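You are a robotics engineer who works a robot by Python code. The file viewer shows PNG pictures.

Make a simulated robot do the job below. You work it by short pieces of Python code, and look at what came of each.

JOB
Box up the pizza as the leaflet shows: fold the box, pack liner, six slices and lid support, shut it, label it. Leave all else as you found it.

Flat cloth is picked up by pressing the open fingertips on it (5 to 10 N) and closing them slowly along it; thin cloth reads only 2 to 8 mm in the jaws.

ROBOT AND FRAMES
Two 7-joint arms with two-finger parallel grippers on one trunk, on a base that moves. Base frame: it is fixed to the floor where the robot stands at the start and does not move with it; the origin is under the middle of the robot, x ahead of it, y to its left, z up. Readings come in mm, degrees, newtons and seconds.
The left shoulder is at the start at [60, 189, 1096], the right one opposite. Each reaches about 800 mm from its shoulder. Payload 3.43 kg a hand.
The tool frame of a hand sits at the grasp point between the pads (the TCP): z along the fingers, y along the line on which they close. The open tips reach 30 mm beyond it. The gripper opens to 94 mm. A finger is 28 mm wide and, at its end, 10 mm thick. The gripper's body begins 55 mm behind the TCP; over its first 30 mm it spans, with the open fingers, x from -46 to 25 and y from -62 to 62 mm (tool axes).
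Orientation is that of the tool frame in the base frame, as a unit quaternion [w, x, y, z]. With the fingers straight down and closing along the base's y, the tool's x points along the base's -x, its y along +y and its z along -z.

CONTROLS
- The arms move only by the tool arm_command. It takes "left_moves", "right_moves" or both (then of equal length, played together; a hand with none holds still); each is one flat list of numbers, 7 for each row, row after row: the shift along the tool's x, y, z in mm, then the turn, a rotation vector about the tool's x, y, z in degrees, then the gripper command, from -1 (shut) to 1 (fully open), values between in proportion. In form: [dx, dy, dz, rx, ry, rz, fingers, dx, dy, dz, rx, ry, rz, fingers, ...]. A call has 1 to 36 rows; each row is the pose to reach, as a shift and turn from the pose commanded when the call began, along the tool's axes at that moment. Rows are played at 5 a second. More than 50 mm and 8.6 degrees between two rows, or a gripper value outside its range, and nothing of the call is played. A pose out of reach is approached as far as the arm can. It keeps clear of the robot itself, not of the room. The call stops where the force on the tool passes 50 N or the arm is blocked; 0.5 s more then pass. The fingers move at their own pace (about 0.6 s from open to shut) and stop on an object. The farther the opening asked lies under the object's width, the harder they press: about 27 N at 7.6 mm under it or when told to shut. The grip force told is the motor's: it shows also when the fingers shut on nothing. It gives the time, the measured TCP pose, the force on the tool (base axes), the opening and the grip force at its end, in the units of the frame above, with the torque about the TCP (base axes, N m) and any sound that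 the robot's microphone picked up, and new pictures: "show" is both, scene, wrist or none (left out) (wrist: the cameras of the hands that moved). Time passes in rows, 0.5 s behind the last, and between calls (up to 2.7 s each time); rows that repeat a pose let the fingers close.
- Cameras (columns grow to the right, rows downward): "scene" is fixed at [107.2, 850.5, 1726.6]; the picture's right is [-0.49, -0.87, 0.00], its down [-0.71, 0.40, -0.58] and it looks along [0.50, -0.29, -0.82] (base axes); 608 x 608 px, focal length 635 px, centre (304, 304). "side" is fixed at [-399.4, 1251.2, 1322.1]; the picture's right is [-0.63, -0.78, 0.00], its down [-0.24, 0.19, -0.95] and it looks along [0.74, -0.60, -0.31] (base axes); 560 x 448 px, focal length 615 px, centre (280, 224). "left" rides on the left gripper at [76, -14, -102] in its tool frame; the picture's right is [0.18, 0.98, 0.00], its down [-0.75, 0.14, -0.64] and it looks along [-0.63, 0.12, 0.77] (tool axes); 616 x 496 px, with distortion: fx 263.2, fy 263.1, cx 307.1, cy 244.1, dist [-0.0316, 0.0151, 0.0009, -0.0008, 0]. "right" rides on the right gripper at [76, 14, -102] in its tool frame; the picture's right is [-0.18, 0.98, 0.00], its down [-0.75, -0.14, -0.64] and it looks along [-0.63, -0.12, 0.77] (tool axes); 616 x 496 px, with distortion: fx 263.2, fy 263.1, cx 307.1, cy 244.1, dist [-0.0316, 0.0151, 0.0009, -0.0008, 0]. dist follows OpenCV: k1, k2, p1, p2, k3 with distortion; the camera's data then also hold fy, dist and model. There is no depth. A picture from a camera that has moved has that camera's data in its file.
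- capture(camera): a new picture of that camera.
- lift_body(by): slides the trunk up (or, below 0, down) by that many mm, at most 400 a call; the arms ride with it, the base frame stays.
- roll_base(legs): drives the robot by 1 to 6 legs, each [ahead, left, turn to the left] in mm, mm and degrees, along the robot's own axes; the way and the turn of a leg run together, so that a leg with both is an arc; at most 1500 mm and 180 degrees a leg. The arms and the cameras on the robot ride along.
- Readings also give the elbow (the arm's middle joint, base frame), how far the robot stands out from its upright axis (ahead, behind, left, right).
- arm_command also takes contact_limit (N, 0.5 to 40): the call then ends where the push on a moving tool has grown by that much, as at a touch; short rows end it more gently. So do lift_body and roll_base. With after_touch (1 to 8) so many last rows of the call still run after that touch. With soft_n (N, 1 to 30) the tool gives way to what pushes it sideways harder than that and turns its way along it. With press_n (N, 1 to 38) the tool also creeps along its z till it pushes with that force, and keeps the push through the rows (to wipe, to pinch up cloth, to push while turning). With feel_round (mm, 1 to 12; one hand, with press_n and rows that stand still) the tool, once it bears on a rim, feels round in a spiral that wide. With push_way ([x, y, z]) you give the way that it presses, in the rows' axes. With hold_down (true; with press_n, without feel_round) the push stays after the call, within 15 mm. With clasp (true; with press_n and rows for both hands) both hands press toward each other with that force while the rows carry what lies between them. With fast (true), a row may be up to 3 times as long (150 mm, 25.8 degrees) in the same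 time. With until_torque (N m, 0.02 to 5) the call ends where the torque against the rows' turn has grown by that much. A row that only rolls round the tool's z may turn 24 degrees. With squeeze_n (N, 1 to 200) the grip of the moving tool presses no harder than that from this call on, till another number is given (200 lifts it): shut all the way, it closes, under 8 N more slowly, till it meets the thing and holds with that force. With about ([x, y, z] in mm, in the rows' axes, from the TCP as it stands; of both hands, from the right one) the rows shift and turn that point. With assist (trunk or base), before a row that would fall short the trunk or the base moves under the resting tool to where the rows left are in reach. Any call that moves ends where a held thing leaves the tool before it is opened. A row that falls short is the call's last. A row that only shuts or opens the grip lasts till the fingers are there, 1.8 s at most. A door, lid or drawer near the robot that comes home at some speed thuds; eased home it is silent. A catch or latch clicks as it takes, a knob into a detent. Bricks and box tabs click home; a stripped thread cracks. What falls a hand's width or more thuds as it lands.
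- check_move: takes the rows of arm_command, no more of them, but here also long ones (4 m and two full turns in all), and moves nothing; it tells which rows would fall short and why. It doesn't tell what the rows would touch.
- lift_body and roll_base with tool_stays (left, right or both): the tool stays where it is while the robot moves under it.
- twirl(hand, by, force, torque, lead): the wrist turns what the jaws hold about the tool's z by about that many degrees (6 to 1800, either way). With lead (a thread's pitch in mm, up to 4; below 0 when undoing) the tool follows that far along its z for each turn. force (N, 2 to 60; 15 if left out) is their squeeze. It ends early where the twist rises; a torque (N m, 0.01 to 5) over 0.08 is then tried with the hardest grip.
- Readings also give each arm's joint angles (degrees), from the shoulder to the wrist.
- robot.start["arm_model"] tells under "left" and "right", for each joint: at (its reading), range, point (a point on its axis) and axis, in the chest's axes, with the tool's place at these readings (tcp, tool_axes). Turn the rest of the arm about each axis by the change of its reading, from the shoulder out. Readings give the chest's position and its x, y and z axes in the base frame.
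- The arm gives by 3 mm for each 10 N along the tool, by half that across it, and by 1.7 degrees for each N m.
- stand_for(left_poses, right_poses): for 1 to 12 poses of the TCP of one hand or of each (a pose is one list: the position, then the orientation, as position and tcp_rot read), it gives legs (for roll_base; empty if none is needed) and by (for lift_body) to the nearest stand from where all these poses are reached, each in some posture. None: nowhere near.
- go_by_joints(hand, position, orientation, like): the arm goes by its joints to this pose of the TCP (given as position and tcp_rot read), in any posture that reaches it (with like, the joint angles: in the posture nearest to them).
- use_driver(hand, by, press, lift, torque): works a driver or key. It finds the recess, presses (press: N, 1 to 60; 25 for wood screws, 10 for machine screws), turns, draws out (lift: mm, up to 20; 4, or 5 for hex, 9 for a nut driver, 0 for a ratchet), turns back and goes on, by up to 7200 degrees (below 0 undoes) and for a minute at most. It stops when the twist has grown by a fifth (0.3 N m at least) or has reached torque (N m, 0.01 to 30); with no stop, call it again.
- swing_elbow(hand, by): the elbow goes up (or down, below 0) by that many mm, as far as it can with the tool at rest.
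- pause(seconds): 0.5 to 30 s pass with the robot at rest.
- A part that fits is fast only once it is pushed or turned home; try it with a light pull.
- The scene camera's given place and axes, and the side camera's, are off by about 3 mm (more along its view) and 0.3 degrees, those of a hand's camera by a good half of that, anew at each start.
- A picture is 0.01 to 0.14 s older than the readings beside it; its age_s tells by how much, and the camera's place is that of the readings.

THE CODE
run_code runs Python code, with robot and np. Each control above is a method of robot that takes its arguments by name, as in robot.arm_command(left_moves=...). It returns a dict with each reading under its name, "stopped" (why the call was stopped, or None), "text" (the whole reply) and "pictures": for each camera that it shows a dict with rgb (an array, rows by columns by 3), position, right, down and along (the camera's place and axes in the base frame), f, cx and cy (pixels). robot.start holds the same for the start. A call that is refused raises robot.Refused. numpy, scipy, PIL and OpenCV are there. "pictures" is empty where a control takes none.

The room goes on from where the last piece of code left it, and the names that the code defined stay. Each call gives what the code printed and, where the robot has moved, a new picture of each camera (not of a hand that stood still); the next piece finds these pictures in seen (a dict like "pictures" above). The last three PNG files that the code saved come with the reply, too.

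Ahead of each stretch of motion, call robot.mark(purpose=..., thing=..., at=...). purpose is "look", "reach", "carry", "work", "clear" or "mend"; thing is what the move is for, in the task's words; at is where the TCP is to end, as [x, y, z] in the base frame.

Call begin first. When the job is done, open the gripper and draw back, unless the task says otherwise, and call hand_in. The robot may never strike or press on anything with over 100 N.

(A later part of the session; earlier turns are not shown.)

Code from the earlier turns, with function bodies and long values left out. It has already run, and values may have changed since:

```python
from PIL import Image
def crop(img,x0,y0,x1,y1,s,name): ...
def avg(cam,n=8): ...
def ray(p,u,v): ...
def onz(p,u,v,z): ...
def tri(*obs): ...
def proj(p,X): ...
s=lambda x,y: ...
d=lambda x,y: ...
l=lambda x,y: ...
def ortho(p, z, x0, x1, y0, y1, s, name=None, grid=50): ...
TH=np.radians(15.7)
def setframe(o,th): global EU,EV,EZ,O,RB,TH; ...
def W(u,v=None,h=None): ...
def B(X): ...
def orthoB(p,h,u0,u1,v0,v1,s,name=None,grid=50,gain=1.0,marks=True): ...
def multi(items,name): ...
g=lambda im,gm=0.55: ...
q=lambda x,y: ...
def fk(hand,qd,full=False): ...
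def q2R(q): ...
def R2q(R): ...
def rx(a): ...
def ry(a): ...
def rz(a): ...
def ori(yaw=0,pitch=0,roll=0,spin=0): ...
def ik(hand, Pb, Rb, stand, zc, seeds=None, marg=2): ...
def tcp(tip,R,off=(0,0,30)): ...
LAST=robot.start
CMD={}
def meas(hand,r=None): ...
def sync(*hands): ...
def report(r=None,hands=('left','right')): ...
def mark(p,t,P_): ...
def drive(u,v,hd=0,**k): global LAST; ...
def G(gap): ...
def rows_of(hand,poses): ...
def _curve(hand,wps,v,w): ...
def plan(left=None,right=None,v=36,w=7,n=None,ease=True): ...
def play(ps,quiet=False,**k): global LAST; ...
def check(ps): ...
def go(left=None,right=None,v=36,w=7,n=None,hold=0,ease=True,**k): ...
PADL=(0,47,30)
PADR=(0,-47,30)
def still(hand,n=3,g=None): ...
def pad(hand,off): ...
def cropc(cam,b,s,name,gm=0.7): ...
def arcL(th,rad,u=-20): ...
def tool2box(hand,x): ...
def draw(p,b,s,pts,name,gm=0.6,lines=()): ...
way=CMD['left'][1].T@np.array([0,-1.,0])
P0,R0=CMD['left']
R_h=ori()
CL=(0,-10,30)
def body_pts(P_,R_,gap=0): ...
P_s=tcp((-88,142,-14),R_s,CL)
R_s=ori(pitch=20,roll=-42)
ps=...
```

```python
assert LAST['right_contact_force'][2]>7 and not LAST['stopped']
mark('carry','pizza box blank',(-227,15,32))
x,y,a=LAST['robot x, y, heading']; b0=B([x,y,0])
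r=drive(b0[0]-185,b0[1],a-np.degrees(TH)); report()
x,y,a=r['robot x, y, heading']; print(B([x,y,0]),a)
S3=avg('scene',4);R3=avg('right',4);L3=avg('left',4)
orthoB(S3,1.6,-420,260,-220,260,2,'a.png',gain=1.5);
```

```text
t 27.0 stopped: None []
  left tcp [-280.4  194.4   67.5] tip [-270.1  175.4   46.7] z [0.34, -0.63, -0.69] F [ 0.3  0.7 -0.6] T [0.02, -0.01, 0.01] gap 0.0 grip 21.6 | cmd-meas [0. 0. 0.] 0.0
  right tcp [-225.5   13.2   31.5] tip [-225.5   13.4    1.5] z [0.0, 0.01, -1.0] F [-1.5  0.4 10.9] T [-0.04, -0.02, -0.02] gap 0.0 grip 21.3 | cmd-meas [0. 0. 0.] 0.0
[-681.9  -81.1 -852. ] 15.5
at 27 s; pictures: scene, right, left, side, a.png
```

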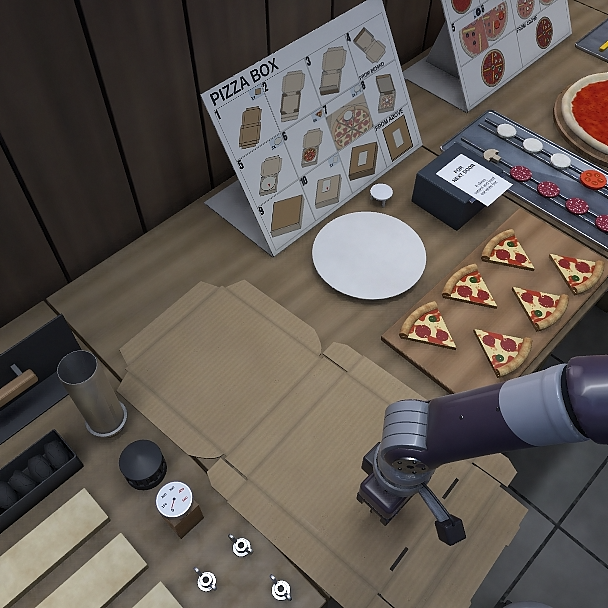

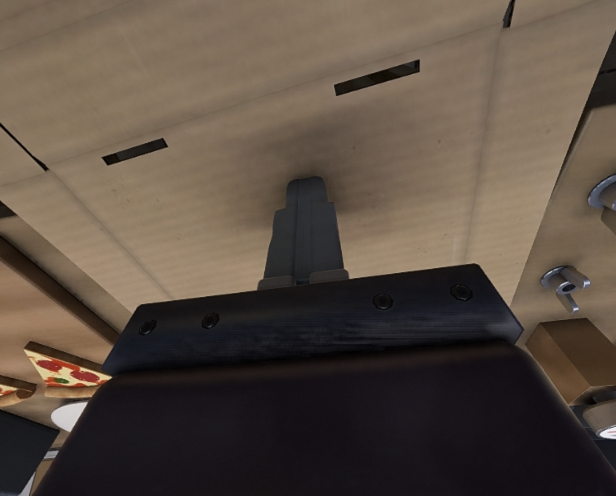

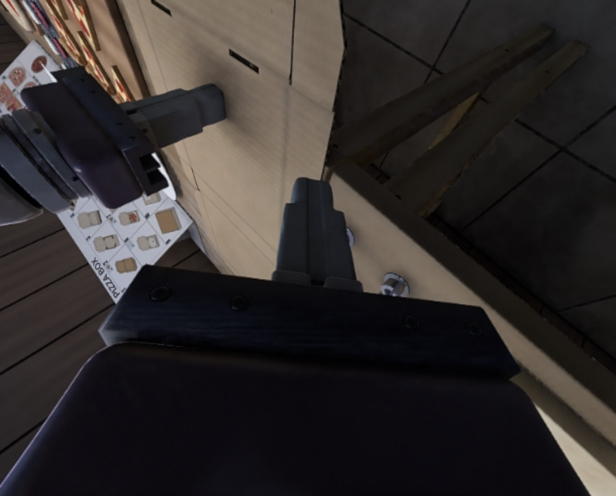

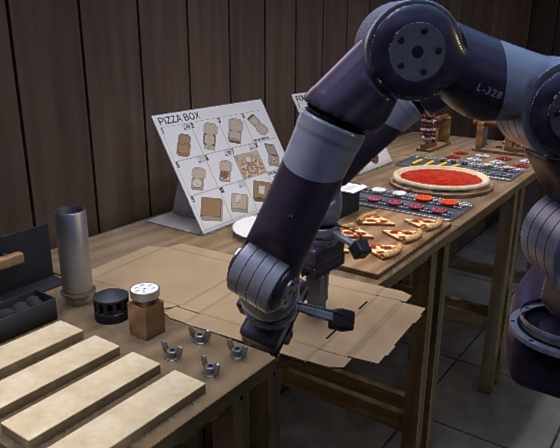

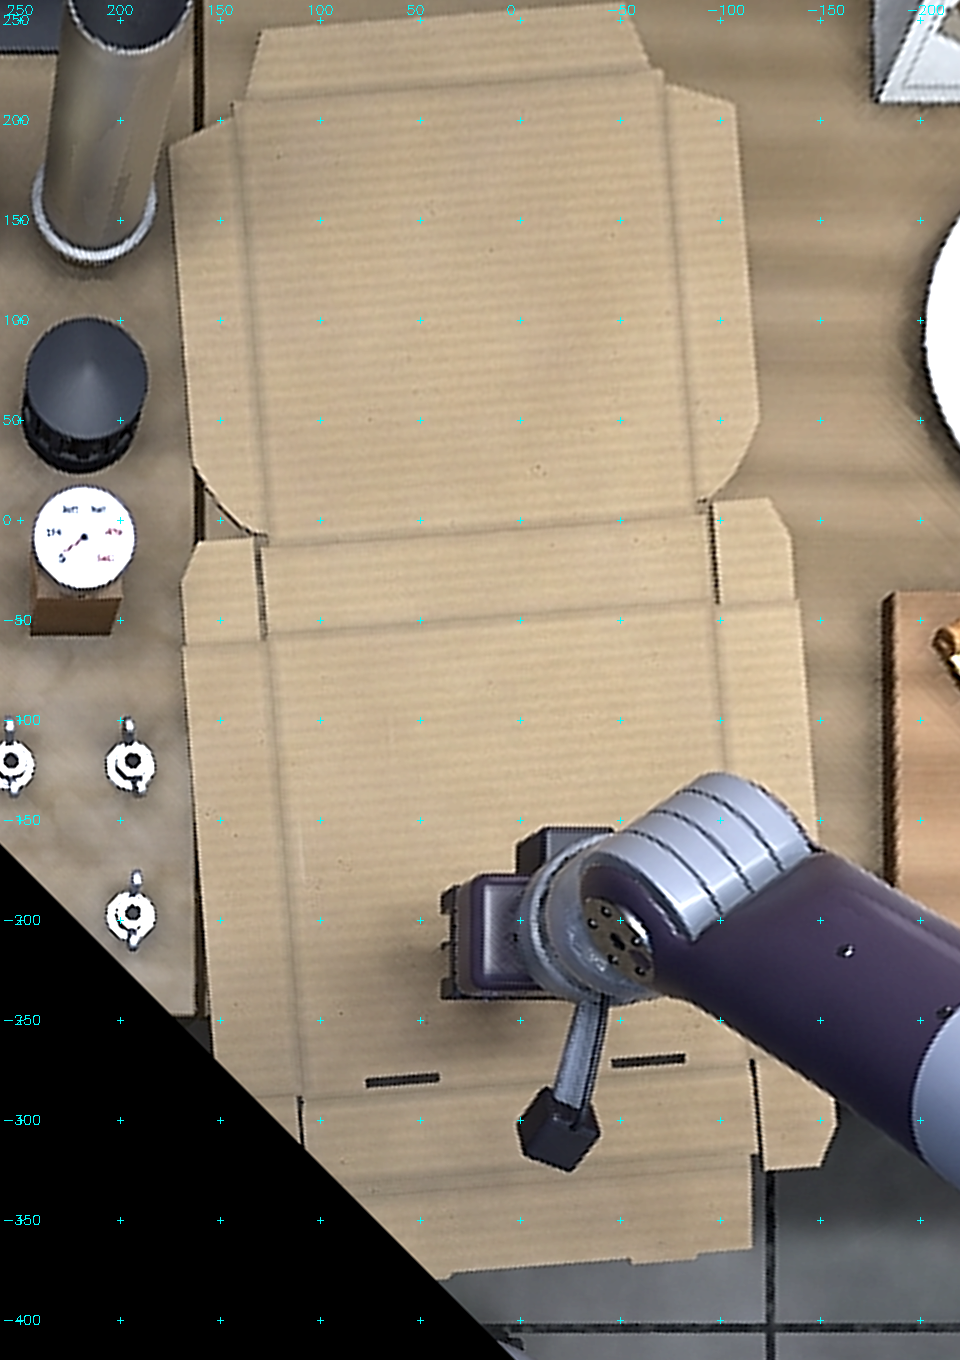

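```python
KO=np.array([-165.4,4.5,0]);KA=4.65
def setK(u,v,a):
    global KO,KA,KR
    KO=np.array([u,v,0.]);KA=a;KR=rz(a)
setK(-165.4,4.5,4.65)
def K(u,v=None,h=None):
    if v is None: u,v,h=u
    return KO+KR@np.array([u,v,h],float)
def Kinv(P_): return KR.T@(np.array(P_,float)-KO)
HV=111.5
def scoop_pts(thetas,r=31,L=43):
    out=[]
    for th in thetas:
        t=np.radians(th); n=np.array([np.sin(t),-np.cos(t)])*1.3
        if th<48: p=L*np.array([np.cos(t),np.sin(t)])+n-(L-r)*np.array([.67,.74])
        else: p=r*np.array([np.cos(t),np.sin(t)])+n
        out.append(p+[0,0.3])
    return out
mark('work','hold the box floor down',CMD['right'][0])
r=play(still('right',3),press_n=32,hold_down=True)
R_s=KR@ori(pitch=20,roll=-42); CLr=(14,-10,30)
ur=-105
dh=[(58,18),(50,-6),(40,-15)]+scoop_pts([-3,8,20,33,47,62,77,92,105])
wp=[(tcp(K(ur,HV+d_,h_),R_s,CLr),R_s,-1) for d_,h_ in dh]
for P_,R_,_ in wp[:5]: print([ (P_+R_@[x,y,30]).round(0).tolist() for x in(-14,14) for y in(-10,10)], body_pts(P_,R_)[2].round(0))
ps={'left':wp}; print(check(ps), CMD['left'][0],wp[0][0])
```

```text
t 27.8 stopped: None ["right joints allow a turn about the tool's z of: [130.0, -200.0]"]
  left tcp [-282.6  195.    69.4] tip [-272.3  176.    48.6] z [0.34, -0.63, -0.69] F [ 0.2 -0.4  0.9] T [0.01, 0.02, -0.01] gap 0.0 grip 20.9 | cmd-meas [ 2.2 -0.6 -1.9] 0.1
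  right tcp [-225.3   13.3   31.3] tip [-225.2   13.6    1.3] z [0.0, 0.01, -1.0] F [-1.4 -4.5 31.8] T [-0.17, 0.18, 0.03] gap 0.0 grip 21.9 | cmd-meas [ 0.2  0.7 -9.5] 0.0
[[-258.0, 173.0, 25.0], [-259.0, 188.0, 12.0], [-284.0, 165.0, 18.0], [-285.0, 180.0, 5.0]] [-266.  282.   49.]
[[-257.0, 165.0, 1.0], [-259.0, 180.0, -12.0], [-283.0, 157.0, -6.0], [-284.0, 172.0, -19.0]] [-265.  274.   25.]
[[-257.0, 156.0, -8.0], [-258.0, 170.0, -21.0], [-282.0, 147.0, -15.0], [-284.0, 162.0, -28.0]] [-264.  264.   16.]
[[-256.0, 150.0, -5.0], [-257.0, 165.0, -18.0], [-282.0, 142.0, -12.0], [-283.0, 157.0, -26.0]] [-264.  259.   19.]
[[-256.0, 150.0, 3.0], [-257.0, 165.0, -10.0], [-282.0, 142.0, -4.0], [-283.0, 157.0, -17.0]] [-264.  259.   27.]
every row is in reach [-280.4  194.4   67.5] [-283.3  194.6   35.8]
at 28 s; pictures: scene, side
```

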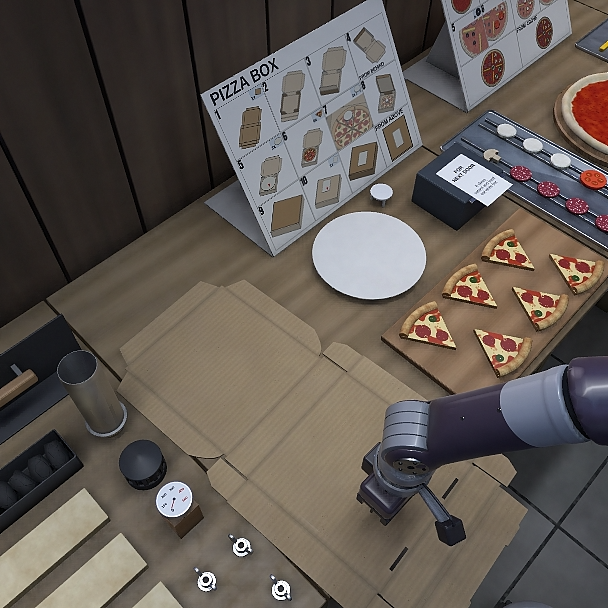

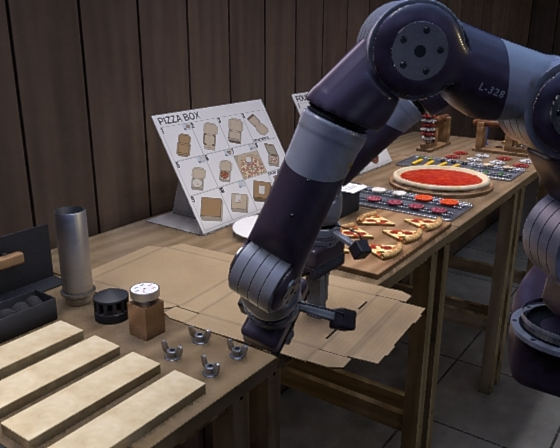

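```python
mark('work','fold the left side wall up',wp[8][0])
r=play({'left':[(CMD['left'][0]*.6+wp[0][0]*.4,R_s,-1)]+wp[:9]})
print(Kinv(pad('left',CLr))-[0,HV,0])
```

```text
t 30.2 stopped: None ["left joints allow a turn about the tool's z of: [100.0, -270.0]"]
  left tcp [-280.9  154.2   46.2] tip [-269.2  136.3   25.1] z [0.39, -0.59, -0.7] F [-3.3  6.1 -3.9] T [0.25, 0.03, -0.04] gap 0.0 grip 20.6 | cmd-meas [ 1.  -1.8 -1.3] 0.4
  right tcp [-225.2   13.6   31.2] tip [-225.1   13.8    1.2] z [0.0, 0.01, -1.0] F [-2.  -7.7 32.8] T [-0.2, 0.17, -0.03] gap 0.0 grip 21.0 | cmd-meas [ 0.1  0.5 -9.4] 0.2
[-105.9   17.7   28.2]
at 30 s; pictures: scene, left, side
```

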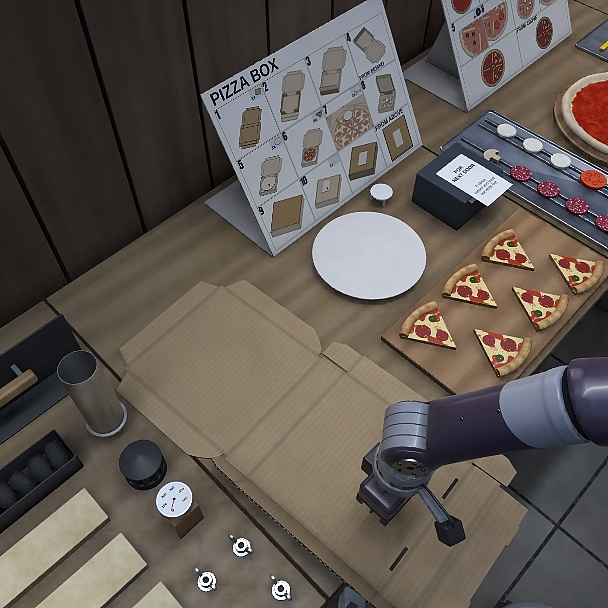

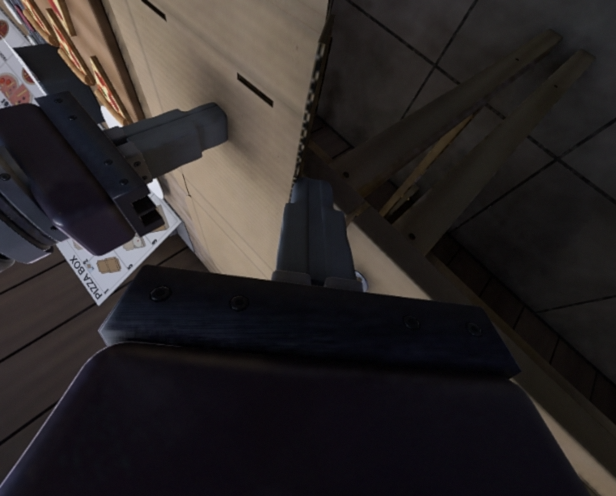

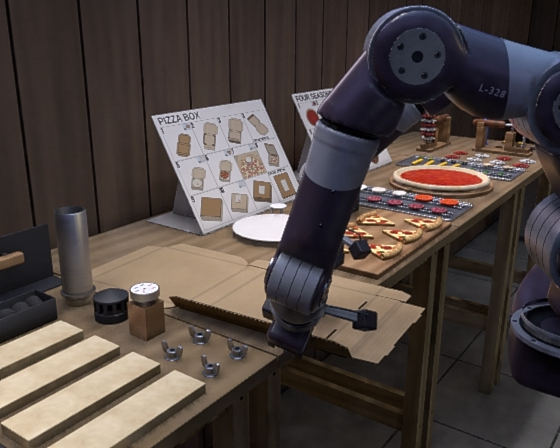

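```python
wp=[(tcp(K(ur,HV+d_-1.5,h_),R_s,CLr),R_s,-1) for d_,h_ in scoop_pts([73,86,98,107,112])]
mark('work','fold the left side wall up',wp[-1][0])
r=play({'left':wp})
tp=Kinv(pad('left',CLr))-[0,HV,0]; print(tp,np.degrees(np.arctan2(tp[2],tp[1])))
Sb=robot.capture(camera='scene')['pictures']['scene']
R_e=KR@ori(pitch=20,roll=-22)
mark('reach','left front ear',tcp(K(-150,HV+30,16),R_e))
r=go(left=[(tcp(K(ur-4,HV+16,30),R_s,CLr),R_s,-1),(tcp(K(-150,HV+32,16),R_e),R_e,-1)])
S4=avg('scene',4);L4=avg('left',4);R4=avg('right',4);D4=avg('side',4)
```

```text
t 31.7 stopped: None ["left joints allow a turn about the tool's z of: [100.0, -270.0]"]
  left tcp [-279.1  126.8   53. ] tip [-267.3  108.8   32.1] z [0.39, -0.6, -0.7] F [-1.2  5.3  5.2] T [-0.09, 0.02, -0.03] gap 0.0 grip 21.0 | cmd-meas [ 1.5 -1.9 -5.7] 0.5
  right tcp [-225.1   13.6   31.2] tip [-225.    13.9    1.2] z [0.0, 0.01, -1.0] F [-0.7 -5.9 32. ] T [-0.22, 0.18, -0.02] gap 0.0 grip 21.7 | cmd-meas [-0.   0.5 -9.4] 0.1
[-106.4   -9.9   35.2] 105.6758724819621
t 33.6 stopped: None ["left joints allow a turn about the tool's z of: [90.0, -300.0]"]
  left tcp [-338.3  146.4   43.4] tip [-327.1  136.7   17.3] z [0.37, -0.32, -0.87] F [-0.3 -0.3 -0.3] T [-0.0, -0.01, -0.03] gap 0.0 grip 21.7 | cmd-meas [ 0.7 -1.3 -1.3] 0.4
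  right tcp [-223.9   14.4   31.4] tip [-223.8   14.7    1.4] z [0.01, 0.01, -1.0] F [-2.1 -4.3 31.5] T [-0.16, 0.17, -0.03] gap 0.0 grip 21.1 | cmd-meas [-1.2 -0.3 -9.6] 0.1
at 34 s; pictures: scene, left, side
```

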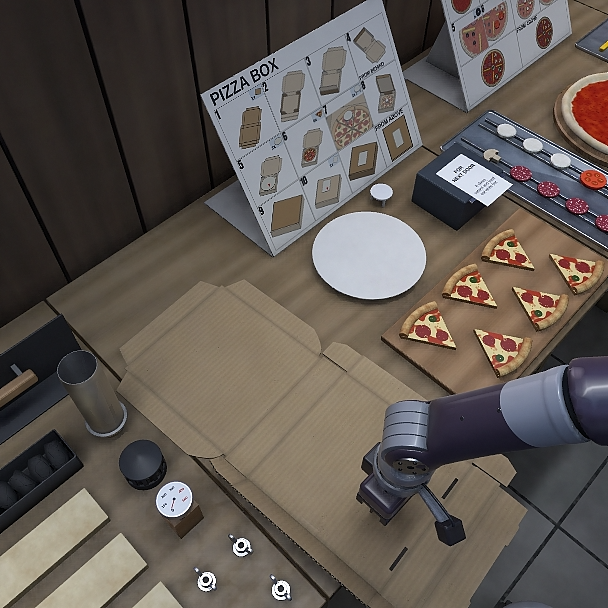

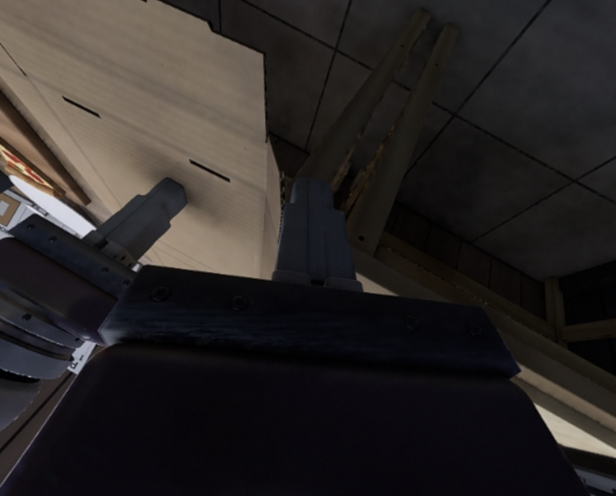

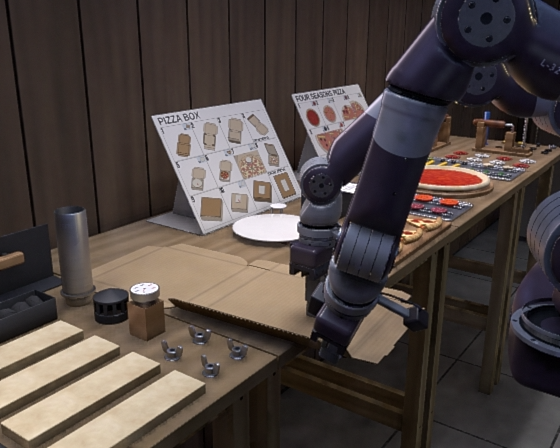

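```python
ANG=dict(wl=0,wr=0,efl=0,efr=0,ebl=0,ebr=0,f1=0,f2=0,f3=0,b=0,lid=0,ll=0,lr=0,lf=0)
HM=0.3
def model(A=None,**kw):
    A=dict(A or ANG);A.update(kw);out={}
    def T(R,t): return lambda p:np.array(p,float)@R.T+t
    def chain(R,t,p,Rl): return R@Rl, R@np.array(p,float)+t
    I=(KR,KO+[0,0,HM])
    out['floor']=T(*I)([(-115.5,-HV,0),(115.5,-HV,0),(115.5,HV,0),(-115.5,HV,0),(-115.5,-HV,0)])
    for s_,n in((1,'l'),(-1,'r')):
        out['slot'+n]=T(*I)([(-112.5,43*s_,1),(-107.5,43*s_,1),(-107.5,80*s_,1),(-112.5,80*s_,1),(-112.5,43*s_,1)])
        w_=chain(*I,(0,HV*s_,0),rx(A['w'+n]*s_))
        out['w'+n]=T(*w_)([(-113.5,0,0),(-113.5,43*s_,0),(113.5,43*s_,0),(113.5,0,0)])
        e=chain(*w_,(-113.5,0,0),ry(A['ef'+n]))
        out['ef'+n]=T(*e)([(0,3*s_,0),(-56,3*s_,0),(-56,31*s_,0),(-37,41*s_,0),(0,41*s_,0)])
        e=chain(*w_,(113.5,0,0),ry(-A['eb'+n]))
        out['eb'+n]=T(*e)([(0,3*s_,0),(52,3*s_,0),(52,31*s_,0),(34,41*s_,0),(0,41*s_,0)])
    f1=chain(*I,(-115.5,0,0),ry(A['f1'])); out['f1']=T(*f1)([(0,112,0),(-43,112,0),(-43,-112,0),(0,-112,0)])
    f2=chain(*f1,(-43,0,0),ry(A['f2'])); out['f2']=T(*f2)([(0,108,0),(-7,108,0),(-7,-108,0),(0,-108,0)])
    f3=chain(*f2,(-7,0,0),ry(A['f3'])); out['f3']=T(*f3)([(0,108,0),(-42,105,0),(-42,78,0),(-45,77,0),(-45,45,0),(-42,44,0),(-42,-44,0),(-45,-45,0),(-45,-77,0),(-42,-78,0),(-42,-105,0),(0,-108,0)])
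    b=chain(*I,(115.5,0,0),ry(-A['b'])); out['b']=T(*b)([(0,111,0),(45.5,111,0),(45.5,-111,0),(0,-111,0)])
    ld=chain(*b,(45.5,0,0),ry(-A['lid'])); out['lid']=T(*ld)([(0,107.5,0),(222.5,107.5,0),(222.5,-107.5,0),(0,-107.5,0)])
    for s_,n in((1,'l'),(-1,'r')):
        e=chain(*ld,(0,107.5*s_,0),rx(A['l'+n]*s_))
        out['l'+n]=T(*e)([(5,0,0),(7,8*s_,0),(20,21*s_,0),(42,35*s_,0),(202,35*s_,0),(217,0,0)])
    e=chain(*ld,(222.5,0,0),ry(-A['lf'])); out['lf']=T(*e)([(0,101,0),(35,91,0),(35,-91,0),(0,-101,0)])
    return out
def over(p,b,s,name=None,keys=None,gm=0.6,**kw):
    m=model(**kw); return draw(p,b,s,[],name,gm,lines=[v_ for k_,v_ in m.items() if not keys or k_ in keys])
def side_by(ims,name):
    H_=max(i.shape[0] for i in ims); Image.fromarray(np.hstack([np.pad(i,((0,H_-i.shape[0]),(0,0),(0,0))) for i in ims])).save(name)
side_by([over(S4,(190,430,400,608),3.6,wl=58),over(Sb,(190,430,400,608),3.6,wl=106)],'a.png')
side_by([over(L4,(150,60,330,290),4,wl=58),over(R4,(440,0,616,330),3,wl=58)],'b.png')
over(D4,(150,250,430,380),5,'c.png',wl=58);
```

```text
at 34 s; pictures: a.png, b.png, c.png
```

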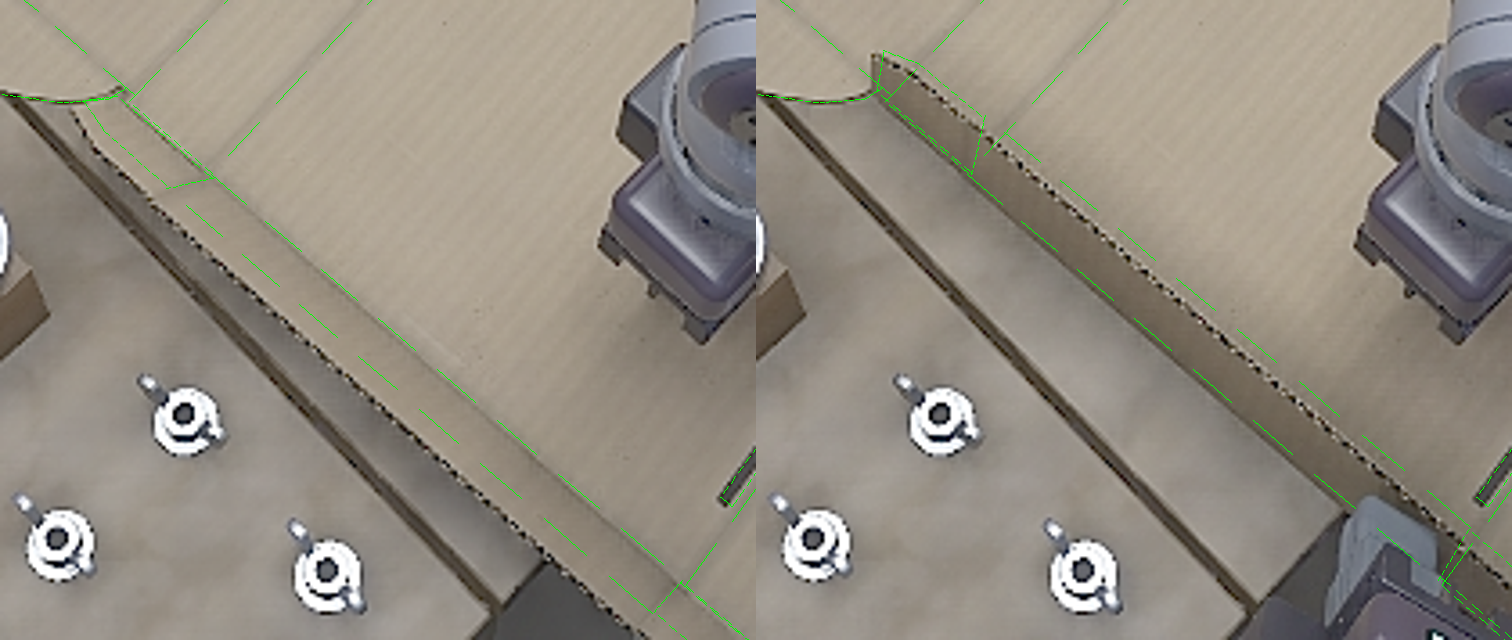

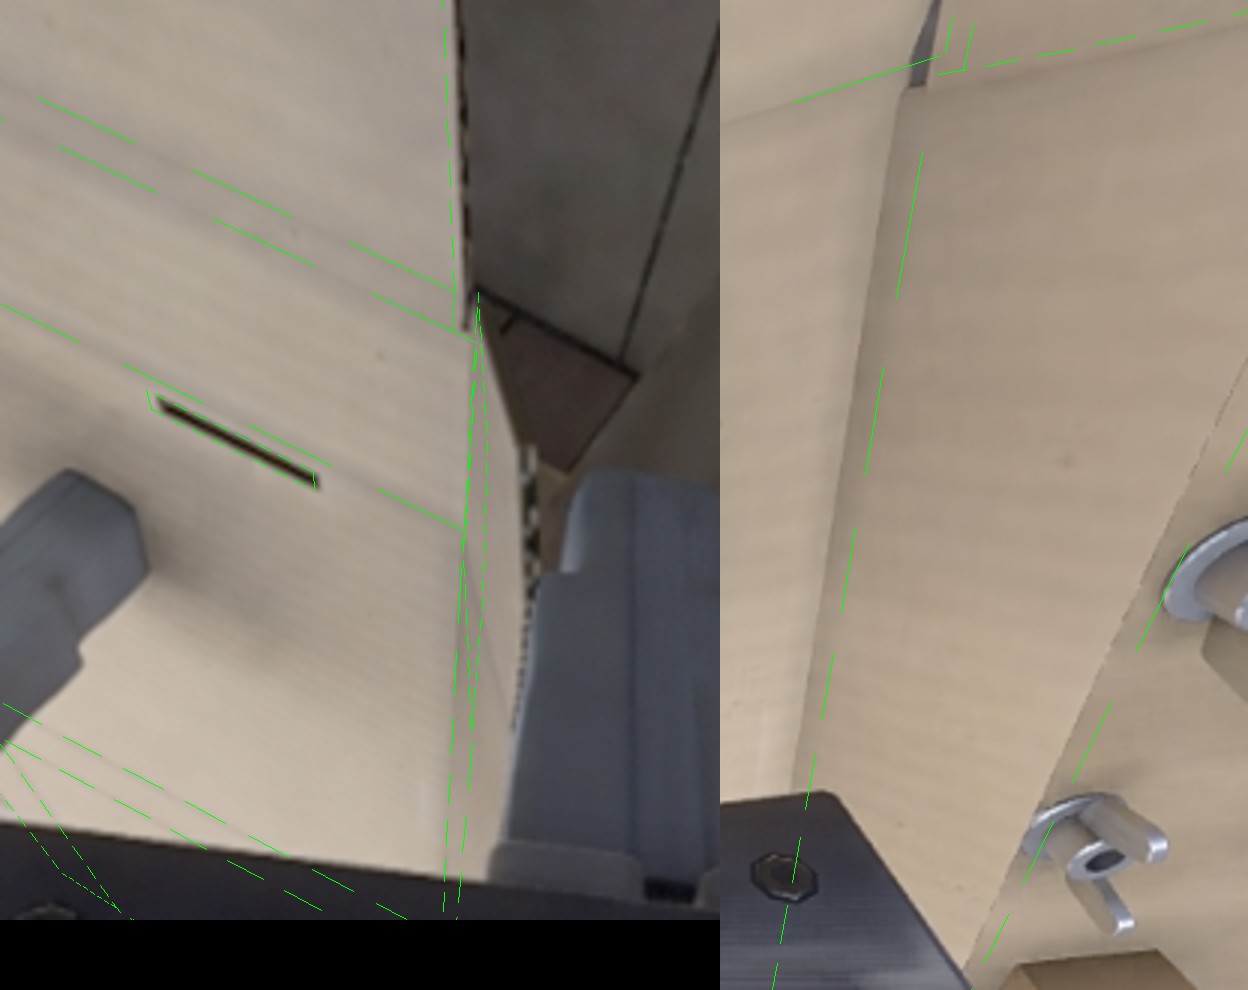

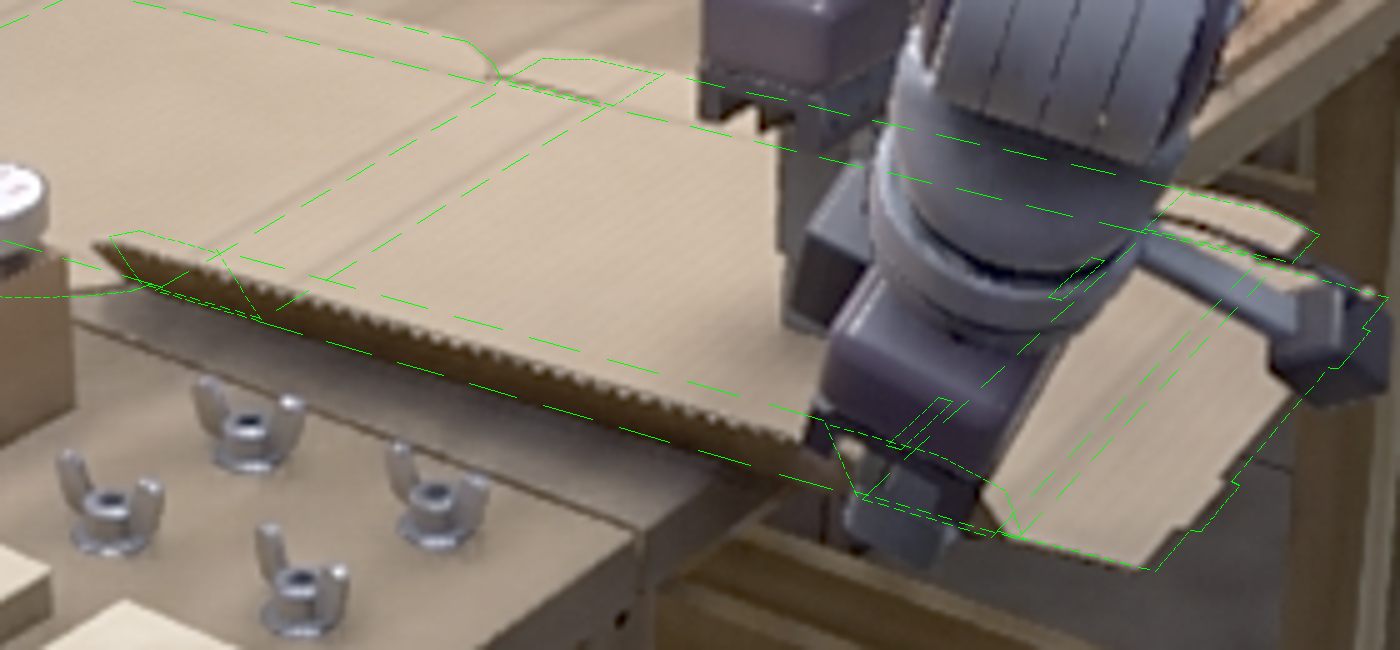

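```python
def wallR(th,s_=1): return KR@ori(pitch=20,roll=-s_*np.interp(th,[60,150],[42,26]))
def wall_wp(th,s_=1,u=-100,r=34):
    t=np.radians(th);R_=wallR(th,s_)
    return (tcp(K(u,s_*(HV+r*np.cos(t)),HM+r*np.sin(t)),R_,(14,-10*s_,30)),R_,-1)
def wall_ang(hand,s_):
    tp=Kinv(pad(hand,(14,-10*s_,30))); return np.degrees(np.arctan2(tp[2]-HM,s_*tp[1]-HV)),np.hypot(tp[2]-HM,s_*tp[1]-HV)
def wall_M(hand,s_):
    tp=Kinv(pad(hand,(14,-10*s_,30)));F=KR.T@RB.T@np.array(LAST[hand+'_contact_force']); return (s_*F[1]*(tp[2]-HM)-F[2]*(s_*tp[1]-HV))/1000
R_=wallR(50)
ps=plan(left=[(tcp(K(-112,HV+34,17),R_,CLr),R_,-1)],v=25)
ps['left']+=[wall_wp(t) for t in (42,58,74,90,105,120,133,144,152)]
print(check(ps))
mark('work','fold the left side wall over',ps['left'][-1][0])
r=play(ps); print(wall_ang('left',1),wall_M('left',1))
Sb=robot.capture(camera='scene')['pictures']['scene'];Db=robot.capture(camera='side')['pictures']['side']
side_by([over(Sb,(190,430,400,608),3.6,wl=145),over(Db,(150,250,350,380),3.6,wl=145)],'a.png')
```

```text
every row is in reach
t 36.4 stopped: None ["left joints allow a turn about the tool's z of: [110.0, -280.0]"]
  left tcp [-269.3  104.1   47.2] tip [-257.7   92.5   22. ] z [0.39, -0.39, -0.84] F [ 1.6  0.3 12.6] T [-0.28, -0.05, 0.07] gap 0.0 grip 20.9 | cmd-meas [-1.4 -2.9 -5.7] 0.7
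  right tcp [-223.9   14.5   31.4] tip [-223.7   14.8    1.4] z [0.01, 0.01, -1.0] F [-0.9 -2.6 31.3] T [-0.11, 0.14, 0.02] gap 0.0 grip 20.7 | cmd-meas [-1.2 -0.4 -9.6] 0.2
(np.float64(141.58108414678424), np.float64(34.97470133830403)) 0.3483708528338365
at 37 s; pictures: scene, left, side, a.png
```

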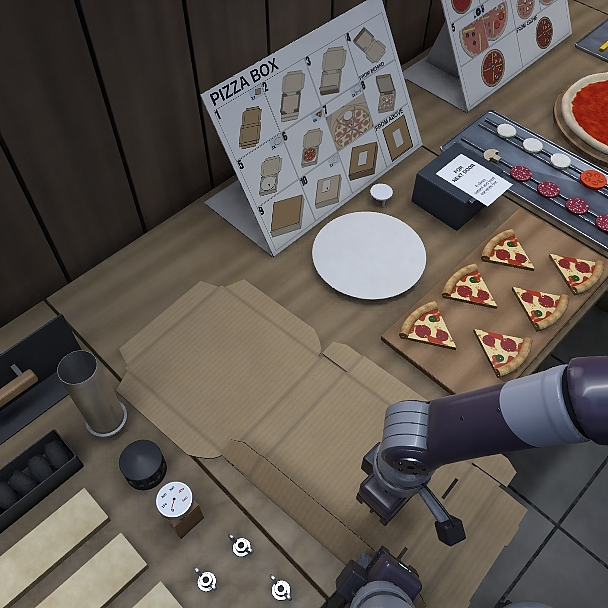

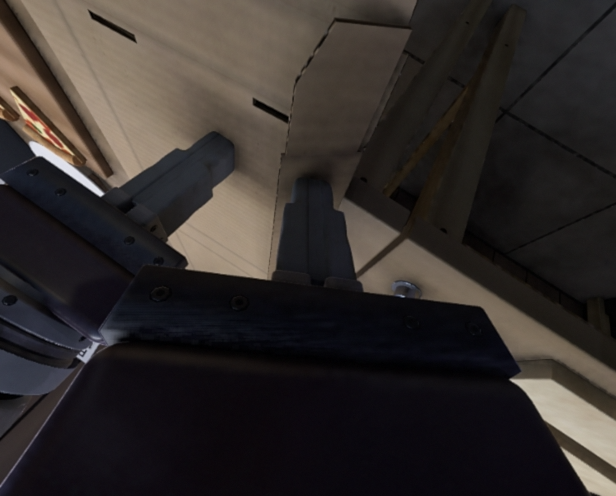

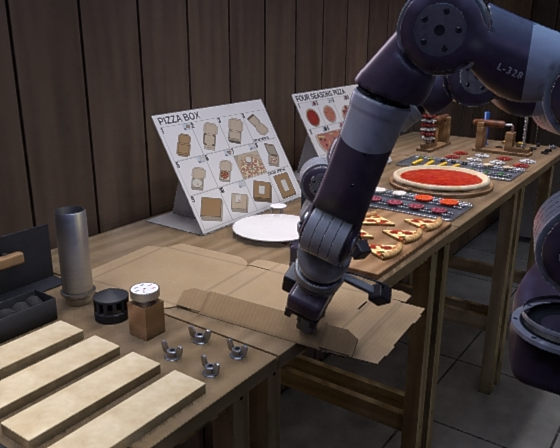

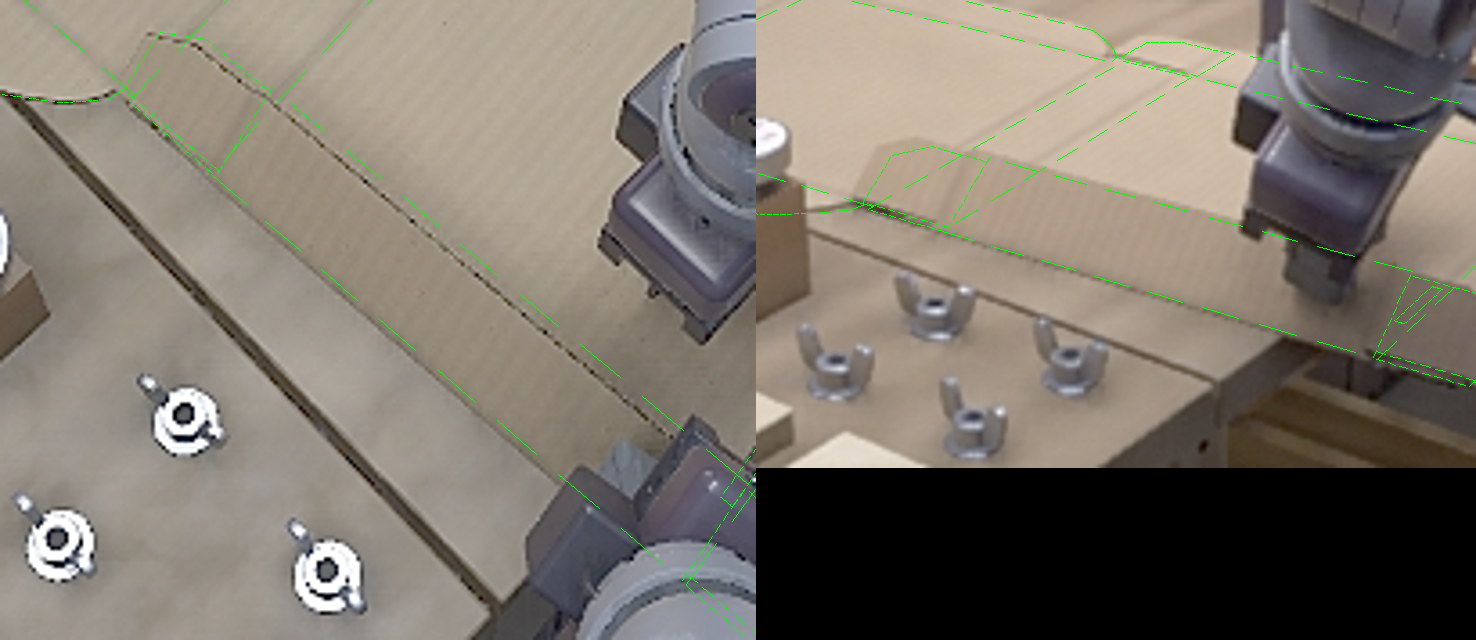

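```python
for s_ in (1,3):
    LAST=robot.pause(seconds=s_); report(hands=('left',)); print(wall_ang('left',1),wall_M('left',1))
```

```text
t 37.5 stopped: None []
  left tcp [-269.3  104.1   46.9] tip [-257.8   92.4   21.8] z [0.38, -0.39, -0.84] F [ 2.3  0.4 10.6] T [-0.24, -0.09, 0.02] gap 0.0 grip 21.2 | cmd-meas [-1.4 -2.9 -5.4] 0.9
(np.float64(141.93097066809258), np.float64(34.96978385588535)) 0.29653851068598414
t 40.5 stopped: None []
  left tcp [-269.4  104.1   46.7] tip [-257.9   92.5   21.5] z [0.38, -0.39, -0.84] F [ 2.   0.9 10.5] T [-0.23, -0.05, 0.05] gap 0.0 grip 21.4 | cmd-meas [-1.3 -2.9 -5.2] 0.7
(np.float64(142.17564997938868), np.float64(34.69737361234659)) 0.3033431485069223
at 41 s; pictures: scene, side
```

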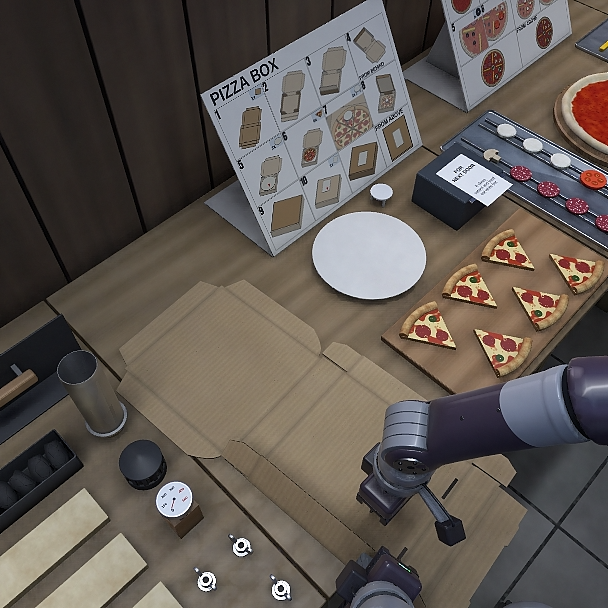

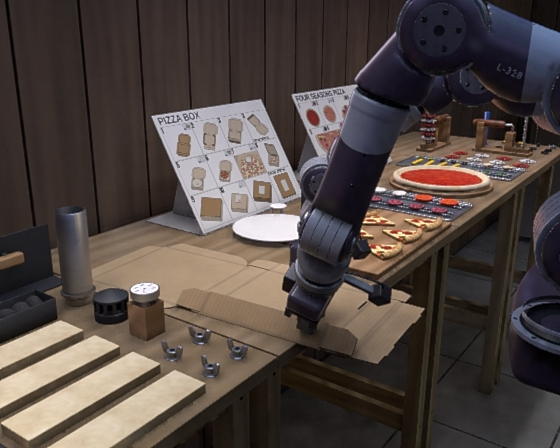

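```python
mark('work','fold the left side wall over',wall_wp(166)[0])
r=play({'left':[wall_wp(t) for t in (158,164,166)]}); print(wall_ang('left',1),wall_M('left',1))
Sb=robot.capture(camera='scene')['pictures']['scene']
mark('reach','left front ear',tcp(K(-125,HV+40,30),R_e))
ps={'left':[wall_wp(t,r=36) for t in (150,130,108,86,66)]+[(tcp(K(-108,HV+38,24),R_e),R_e,-1)]}
r=play(ps)
S4=avg('scene',4);L4=avg('left',4);D4=avg('side',4)
side_by([over(S4,(190,430,400,608),3.6,wl=80),over(Sb,(190,430,400,608),3.6,wl=152)],'a.png')
side_by([over(L4,(150,20,330,290),3,wl=80),over(D4,(150,250,350,380),4,wl=80)],'b.png')
```

```text
t 41.3 stopped: None ["left joints allow a turn about the tool's z of: [110.0, -280.0]"]
  left tcp [-268.1  102.8   44.8] tip [-256.5   91.2   19.7] z [0.39, -0.39, -0.84] F [ 0.3  4.5 23.9] T [-0.29, 0.01, 0.08] gap 0.0 grip 21.4 | cmd-meas [ -2.4  -4.6 -11. ] 0.9
  right tcp [-224.    14.6   31.4] tip [-223.7   15.     1.4] z [0.01, 0.01, -1.0] F [ 0.2 -3.7 30.9] T [-0.13, 0.14, 0.05] gap 0.0 grip 21.3 | cmd-meas [-1.2 -0.6 -9.6] 0.3
(np.float64(146.05809015443177), np.float64(34.791390150583766)) 0.7761105452432794
Traceback (most recent call last):
  File "code27", line 7, in <module>
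    r=play(ps)
  File "code10", line 37, in play
    r=robot.arm_command(**args,**k); LAST=r; LOG.append((ps,k,{a:b for a,b in r.items() if a!='pictures'}))
Refused: row 6 steps farther than a row can; nothing moved
at 41 s; pictures: scene, side
```

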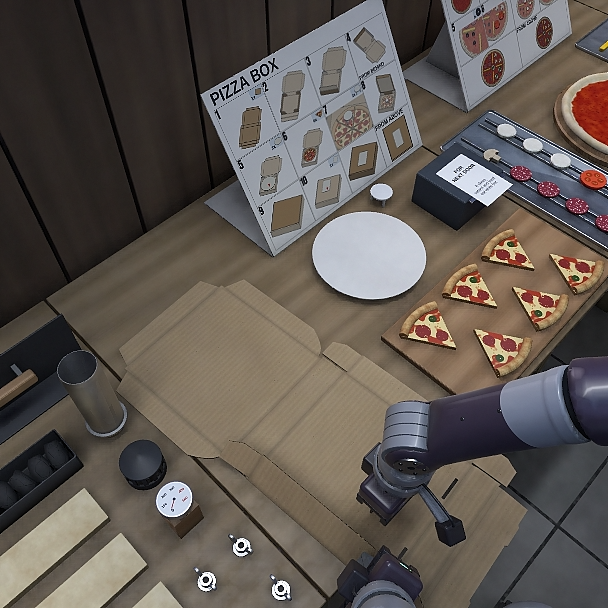

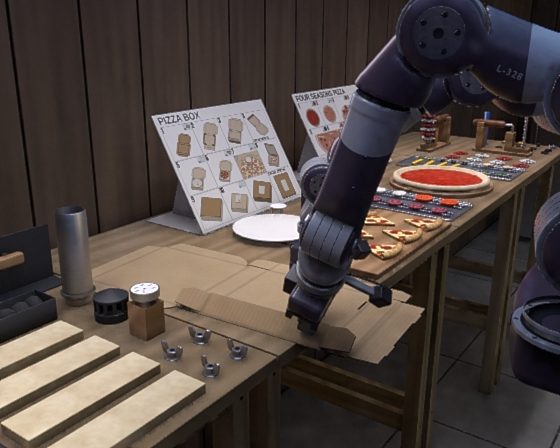

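```python
mark('reach','left front ear',tcp(K(-108,HV+38,24),R_e))
r=go(left=[wall_wp(t,r=36)+(1,) for t in (145,120,95)]+[(tcp(K(-108,HV+38,24),R_e),R_e,-1,2.5)])
S4=avg('scene',4);L4=avg('left',4);D4=avg('side',4)
side_by([over(S4,(190,430,400,608),3.6,wl=80),over(Sb,(190,430,400,608),3.6,wl=146)],'a.png')
side_by([over(L4,(150,20,330,290),3,wl=80),over(D4,(150,250,350,380),4,wl=80)],'b.png')
```

```text
t 43.1 stopped: None ["left joints allow a turn about the tool's z of: [100.0, -280.0]"]
  left tcp [-295.2  156.8   50.4] tip [-284.1  147.    24.3] z [0.37, -0.32, -0.87] F [-0.4  0.6  0.5] T [-0.03, 0.01, -0.01] gap 0.0 grip 21.3 | cmd-meas [-1.  -2.3 -0.3] 0.2
  right tcp [-223.8   14.7   31.4] tip [-223.8   15.1    1.4] z [0.0, 0.01, -1.0] F [-2.8 -3.9 31.5] T [-0.11, 0.2, 0.02] gap 0.0 grip 21.3 | cmd-meas [-1.3 -0.6 -9.6] 0.3
at 43 s; pictures: scene, left, side, a.png, b.png
```

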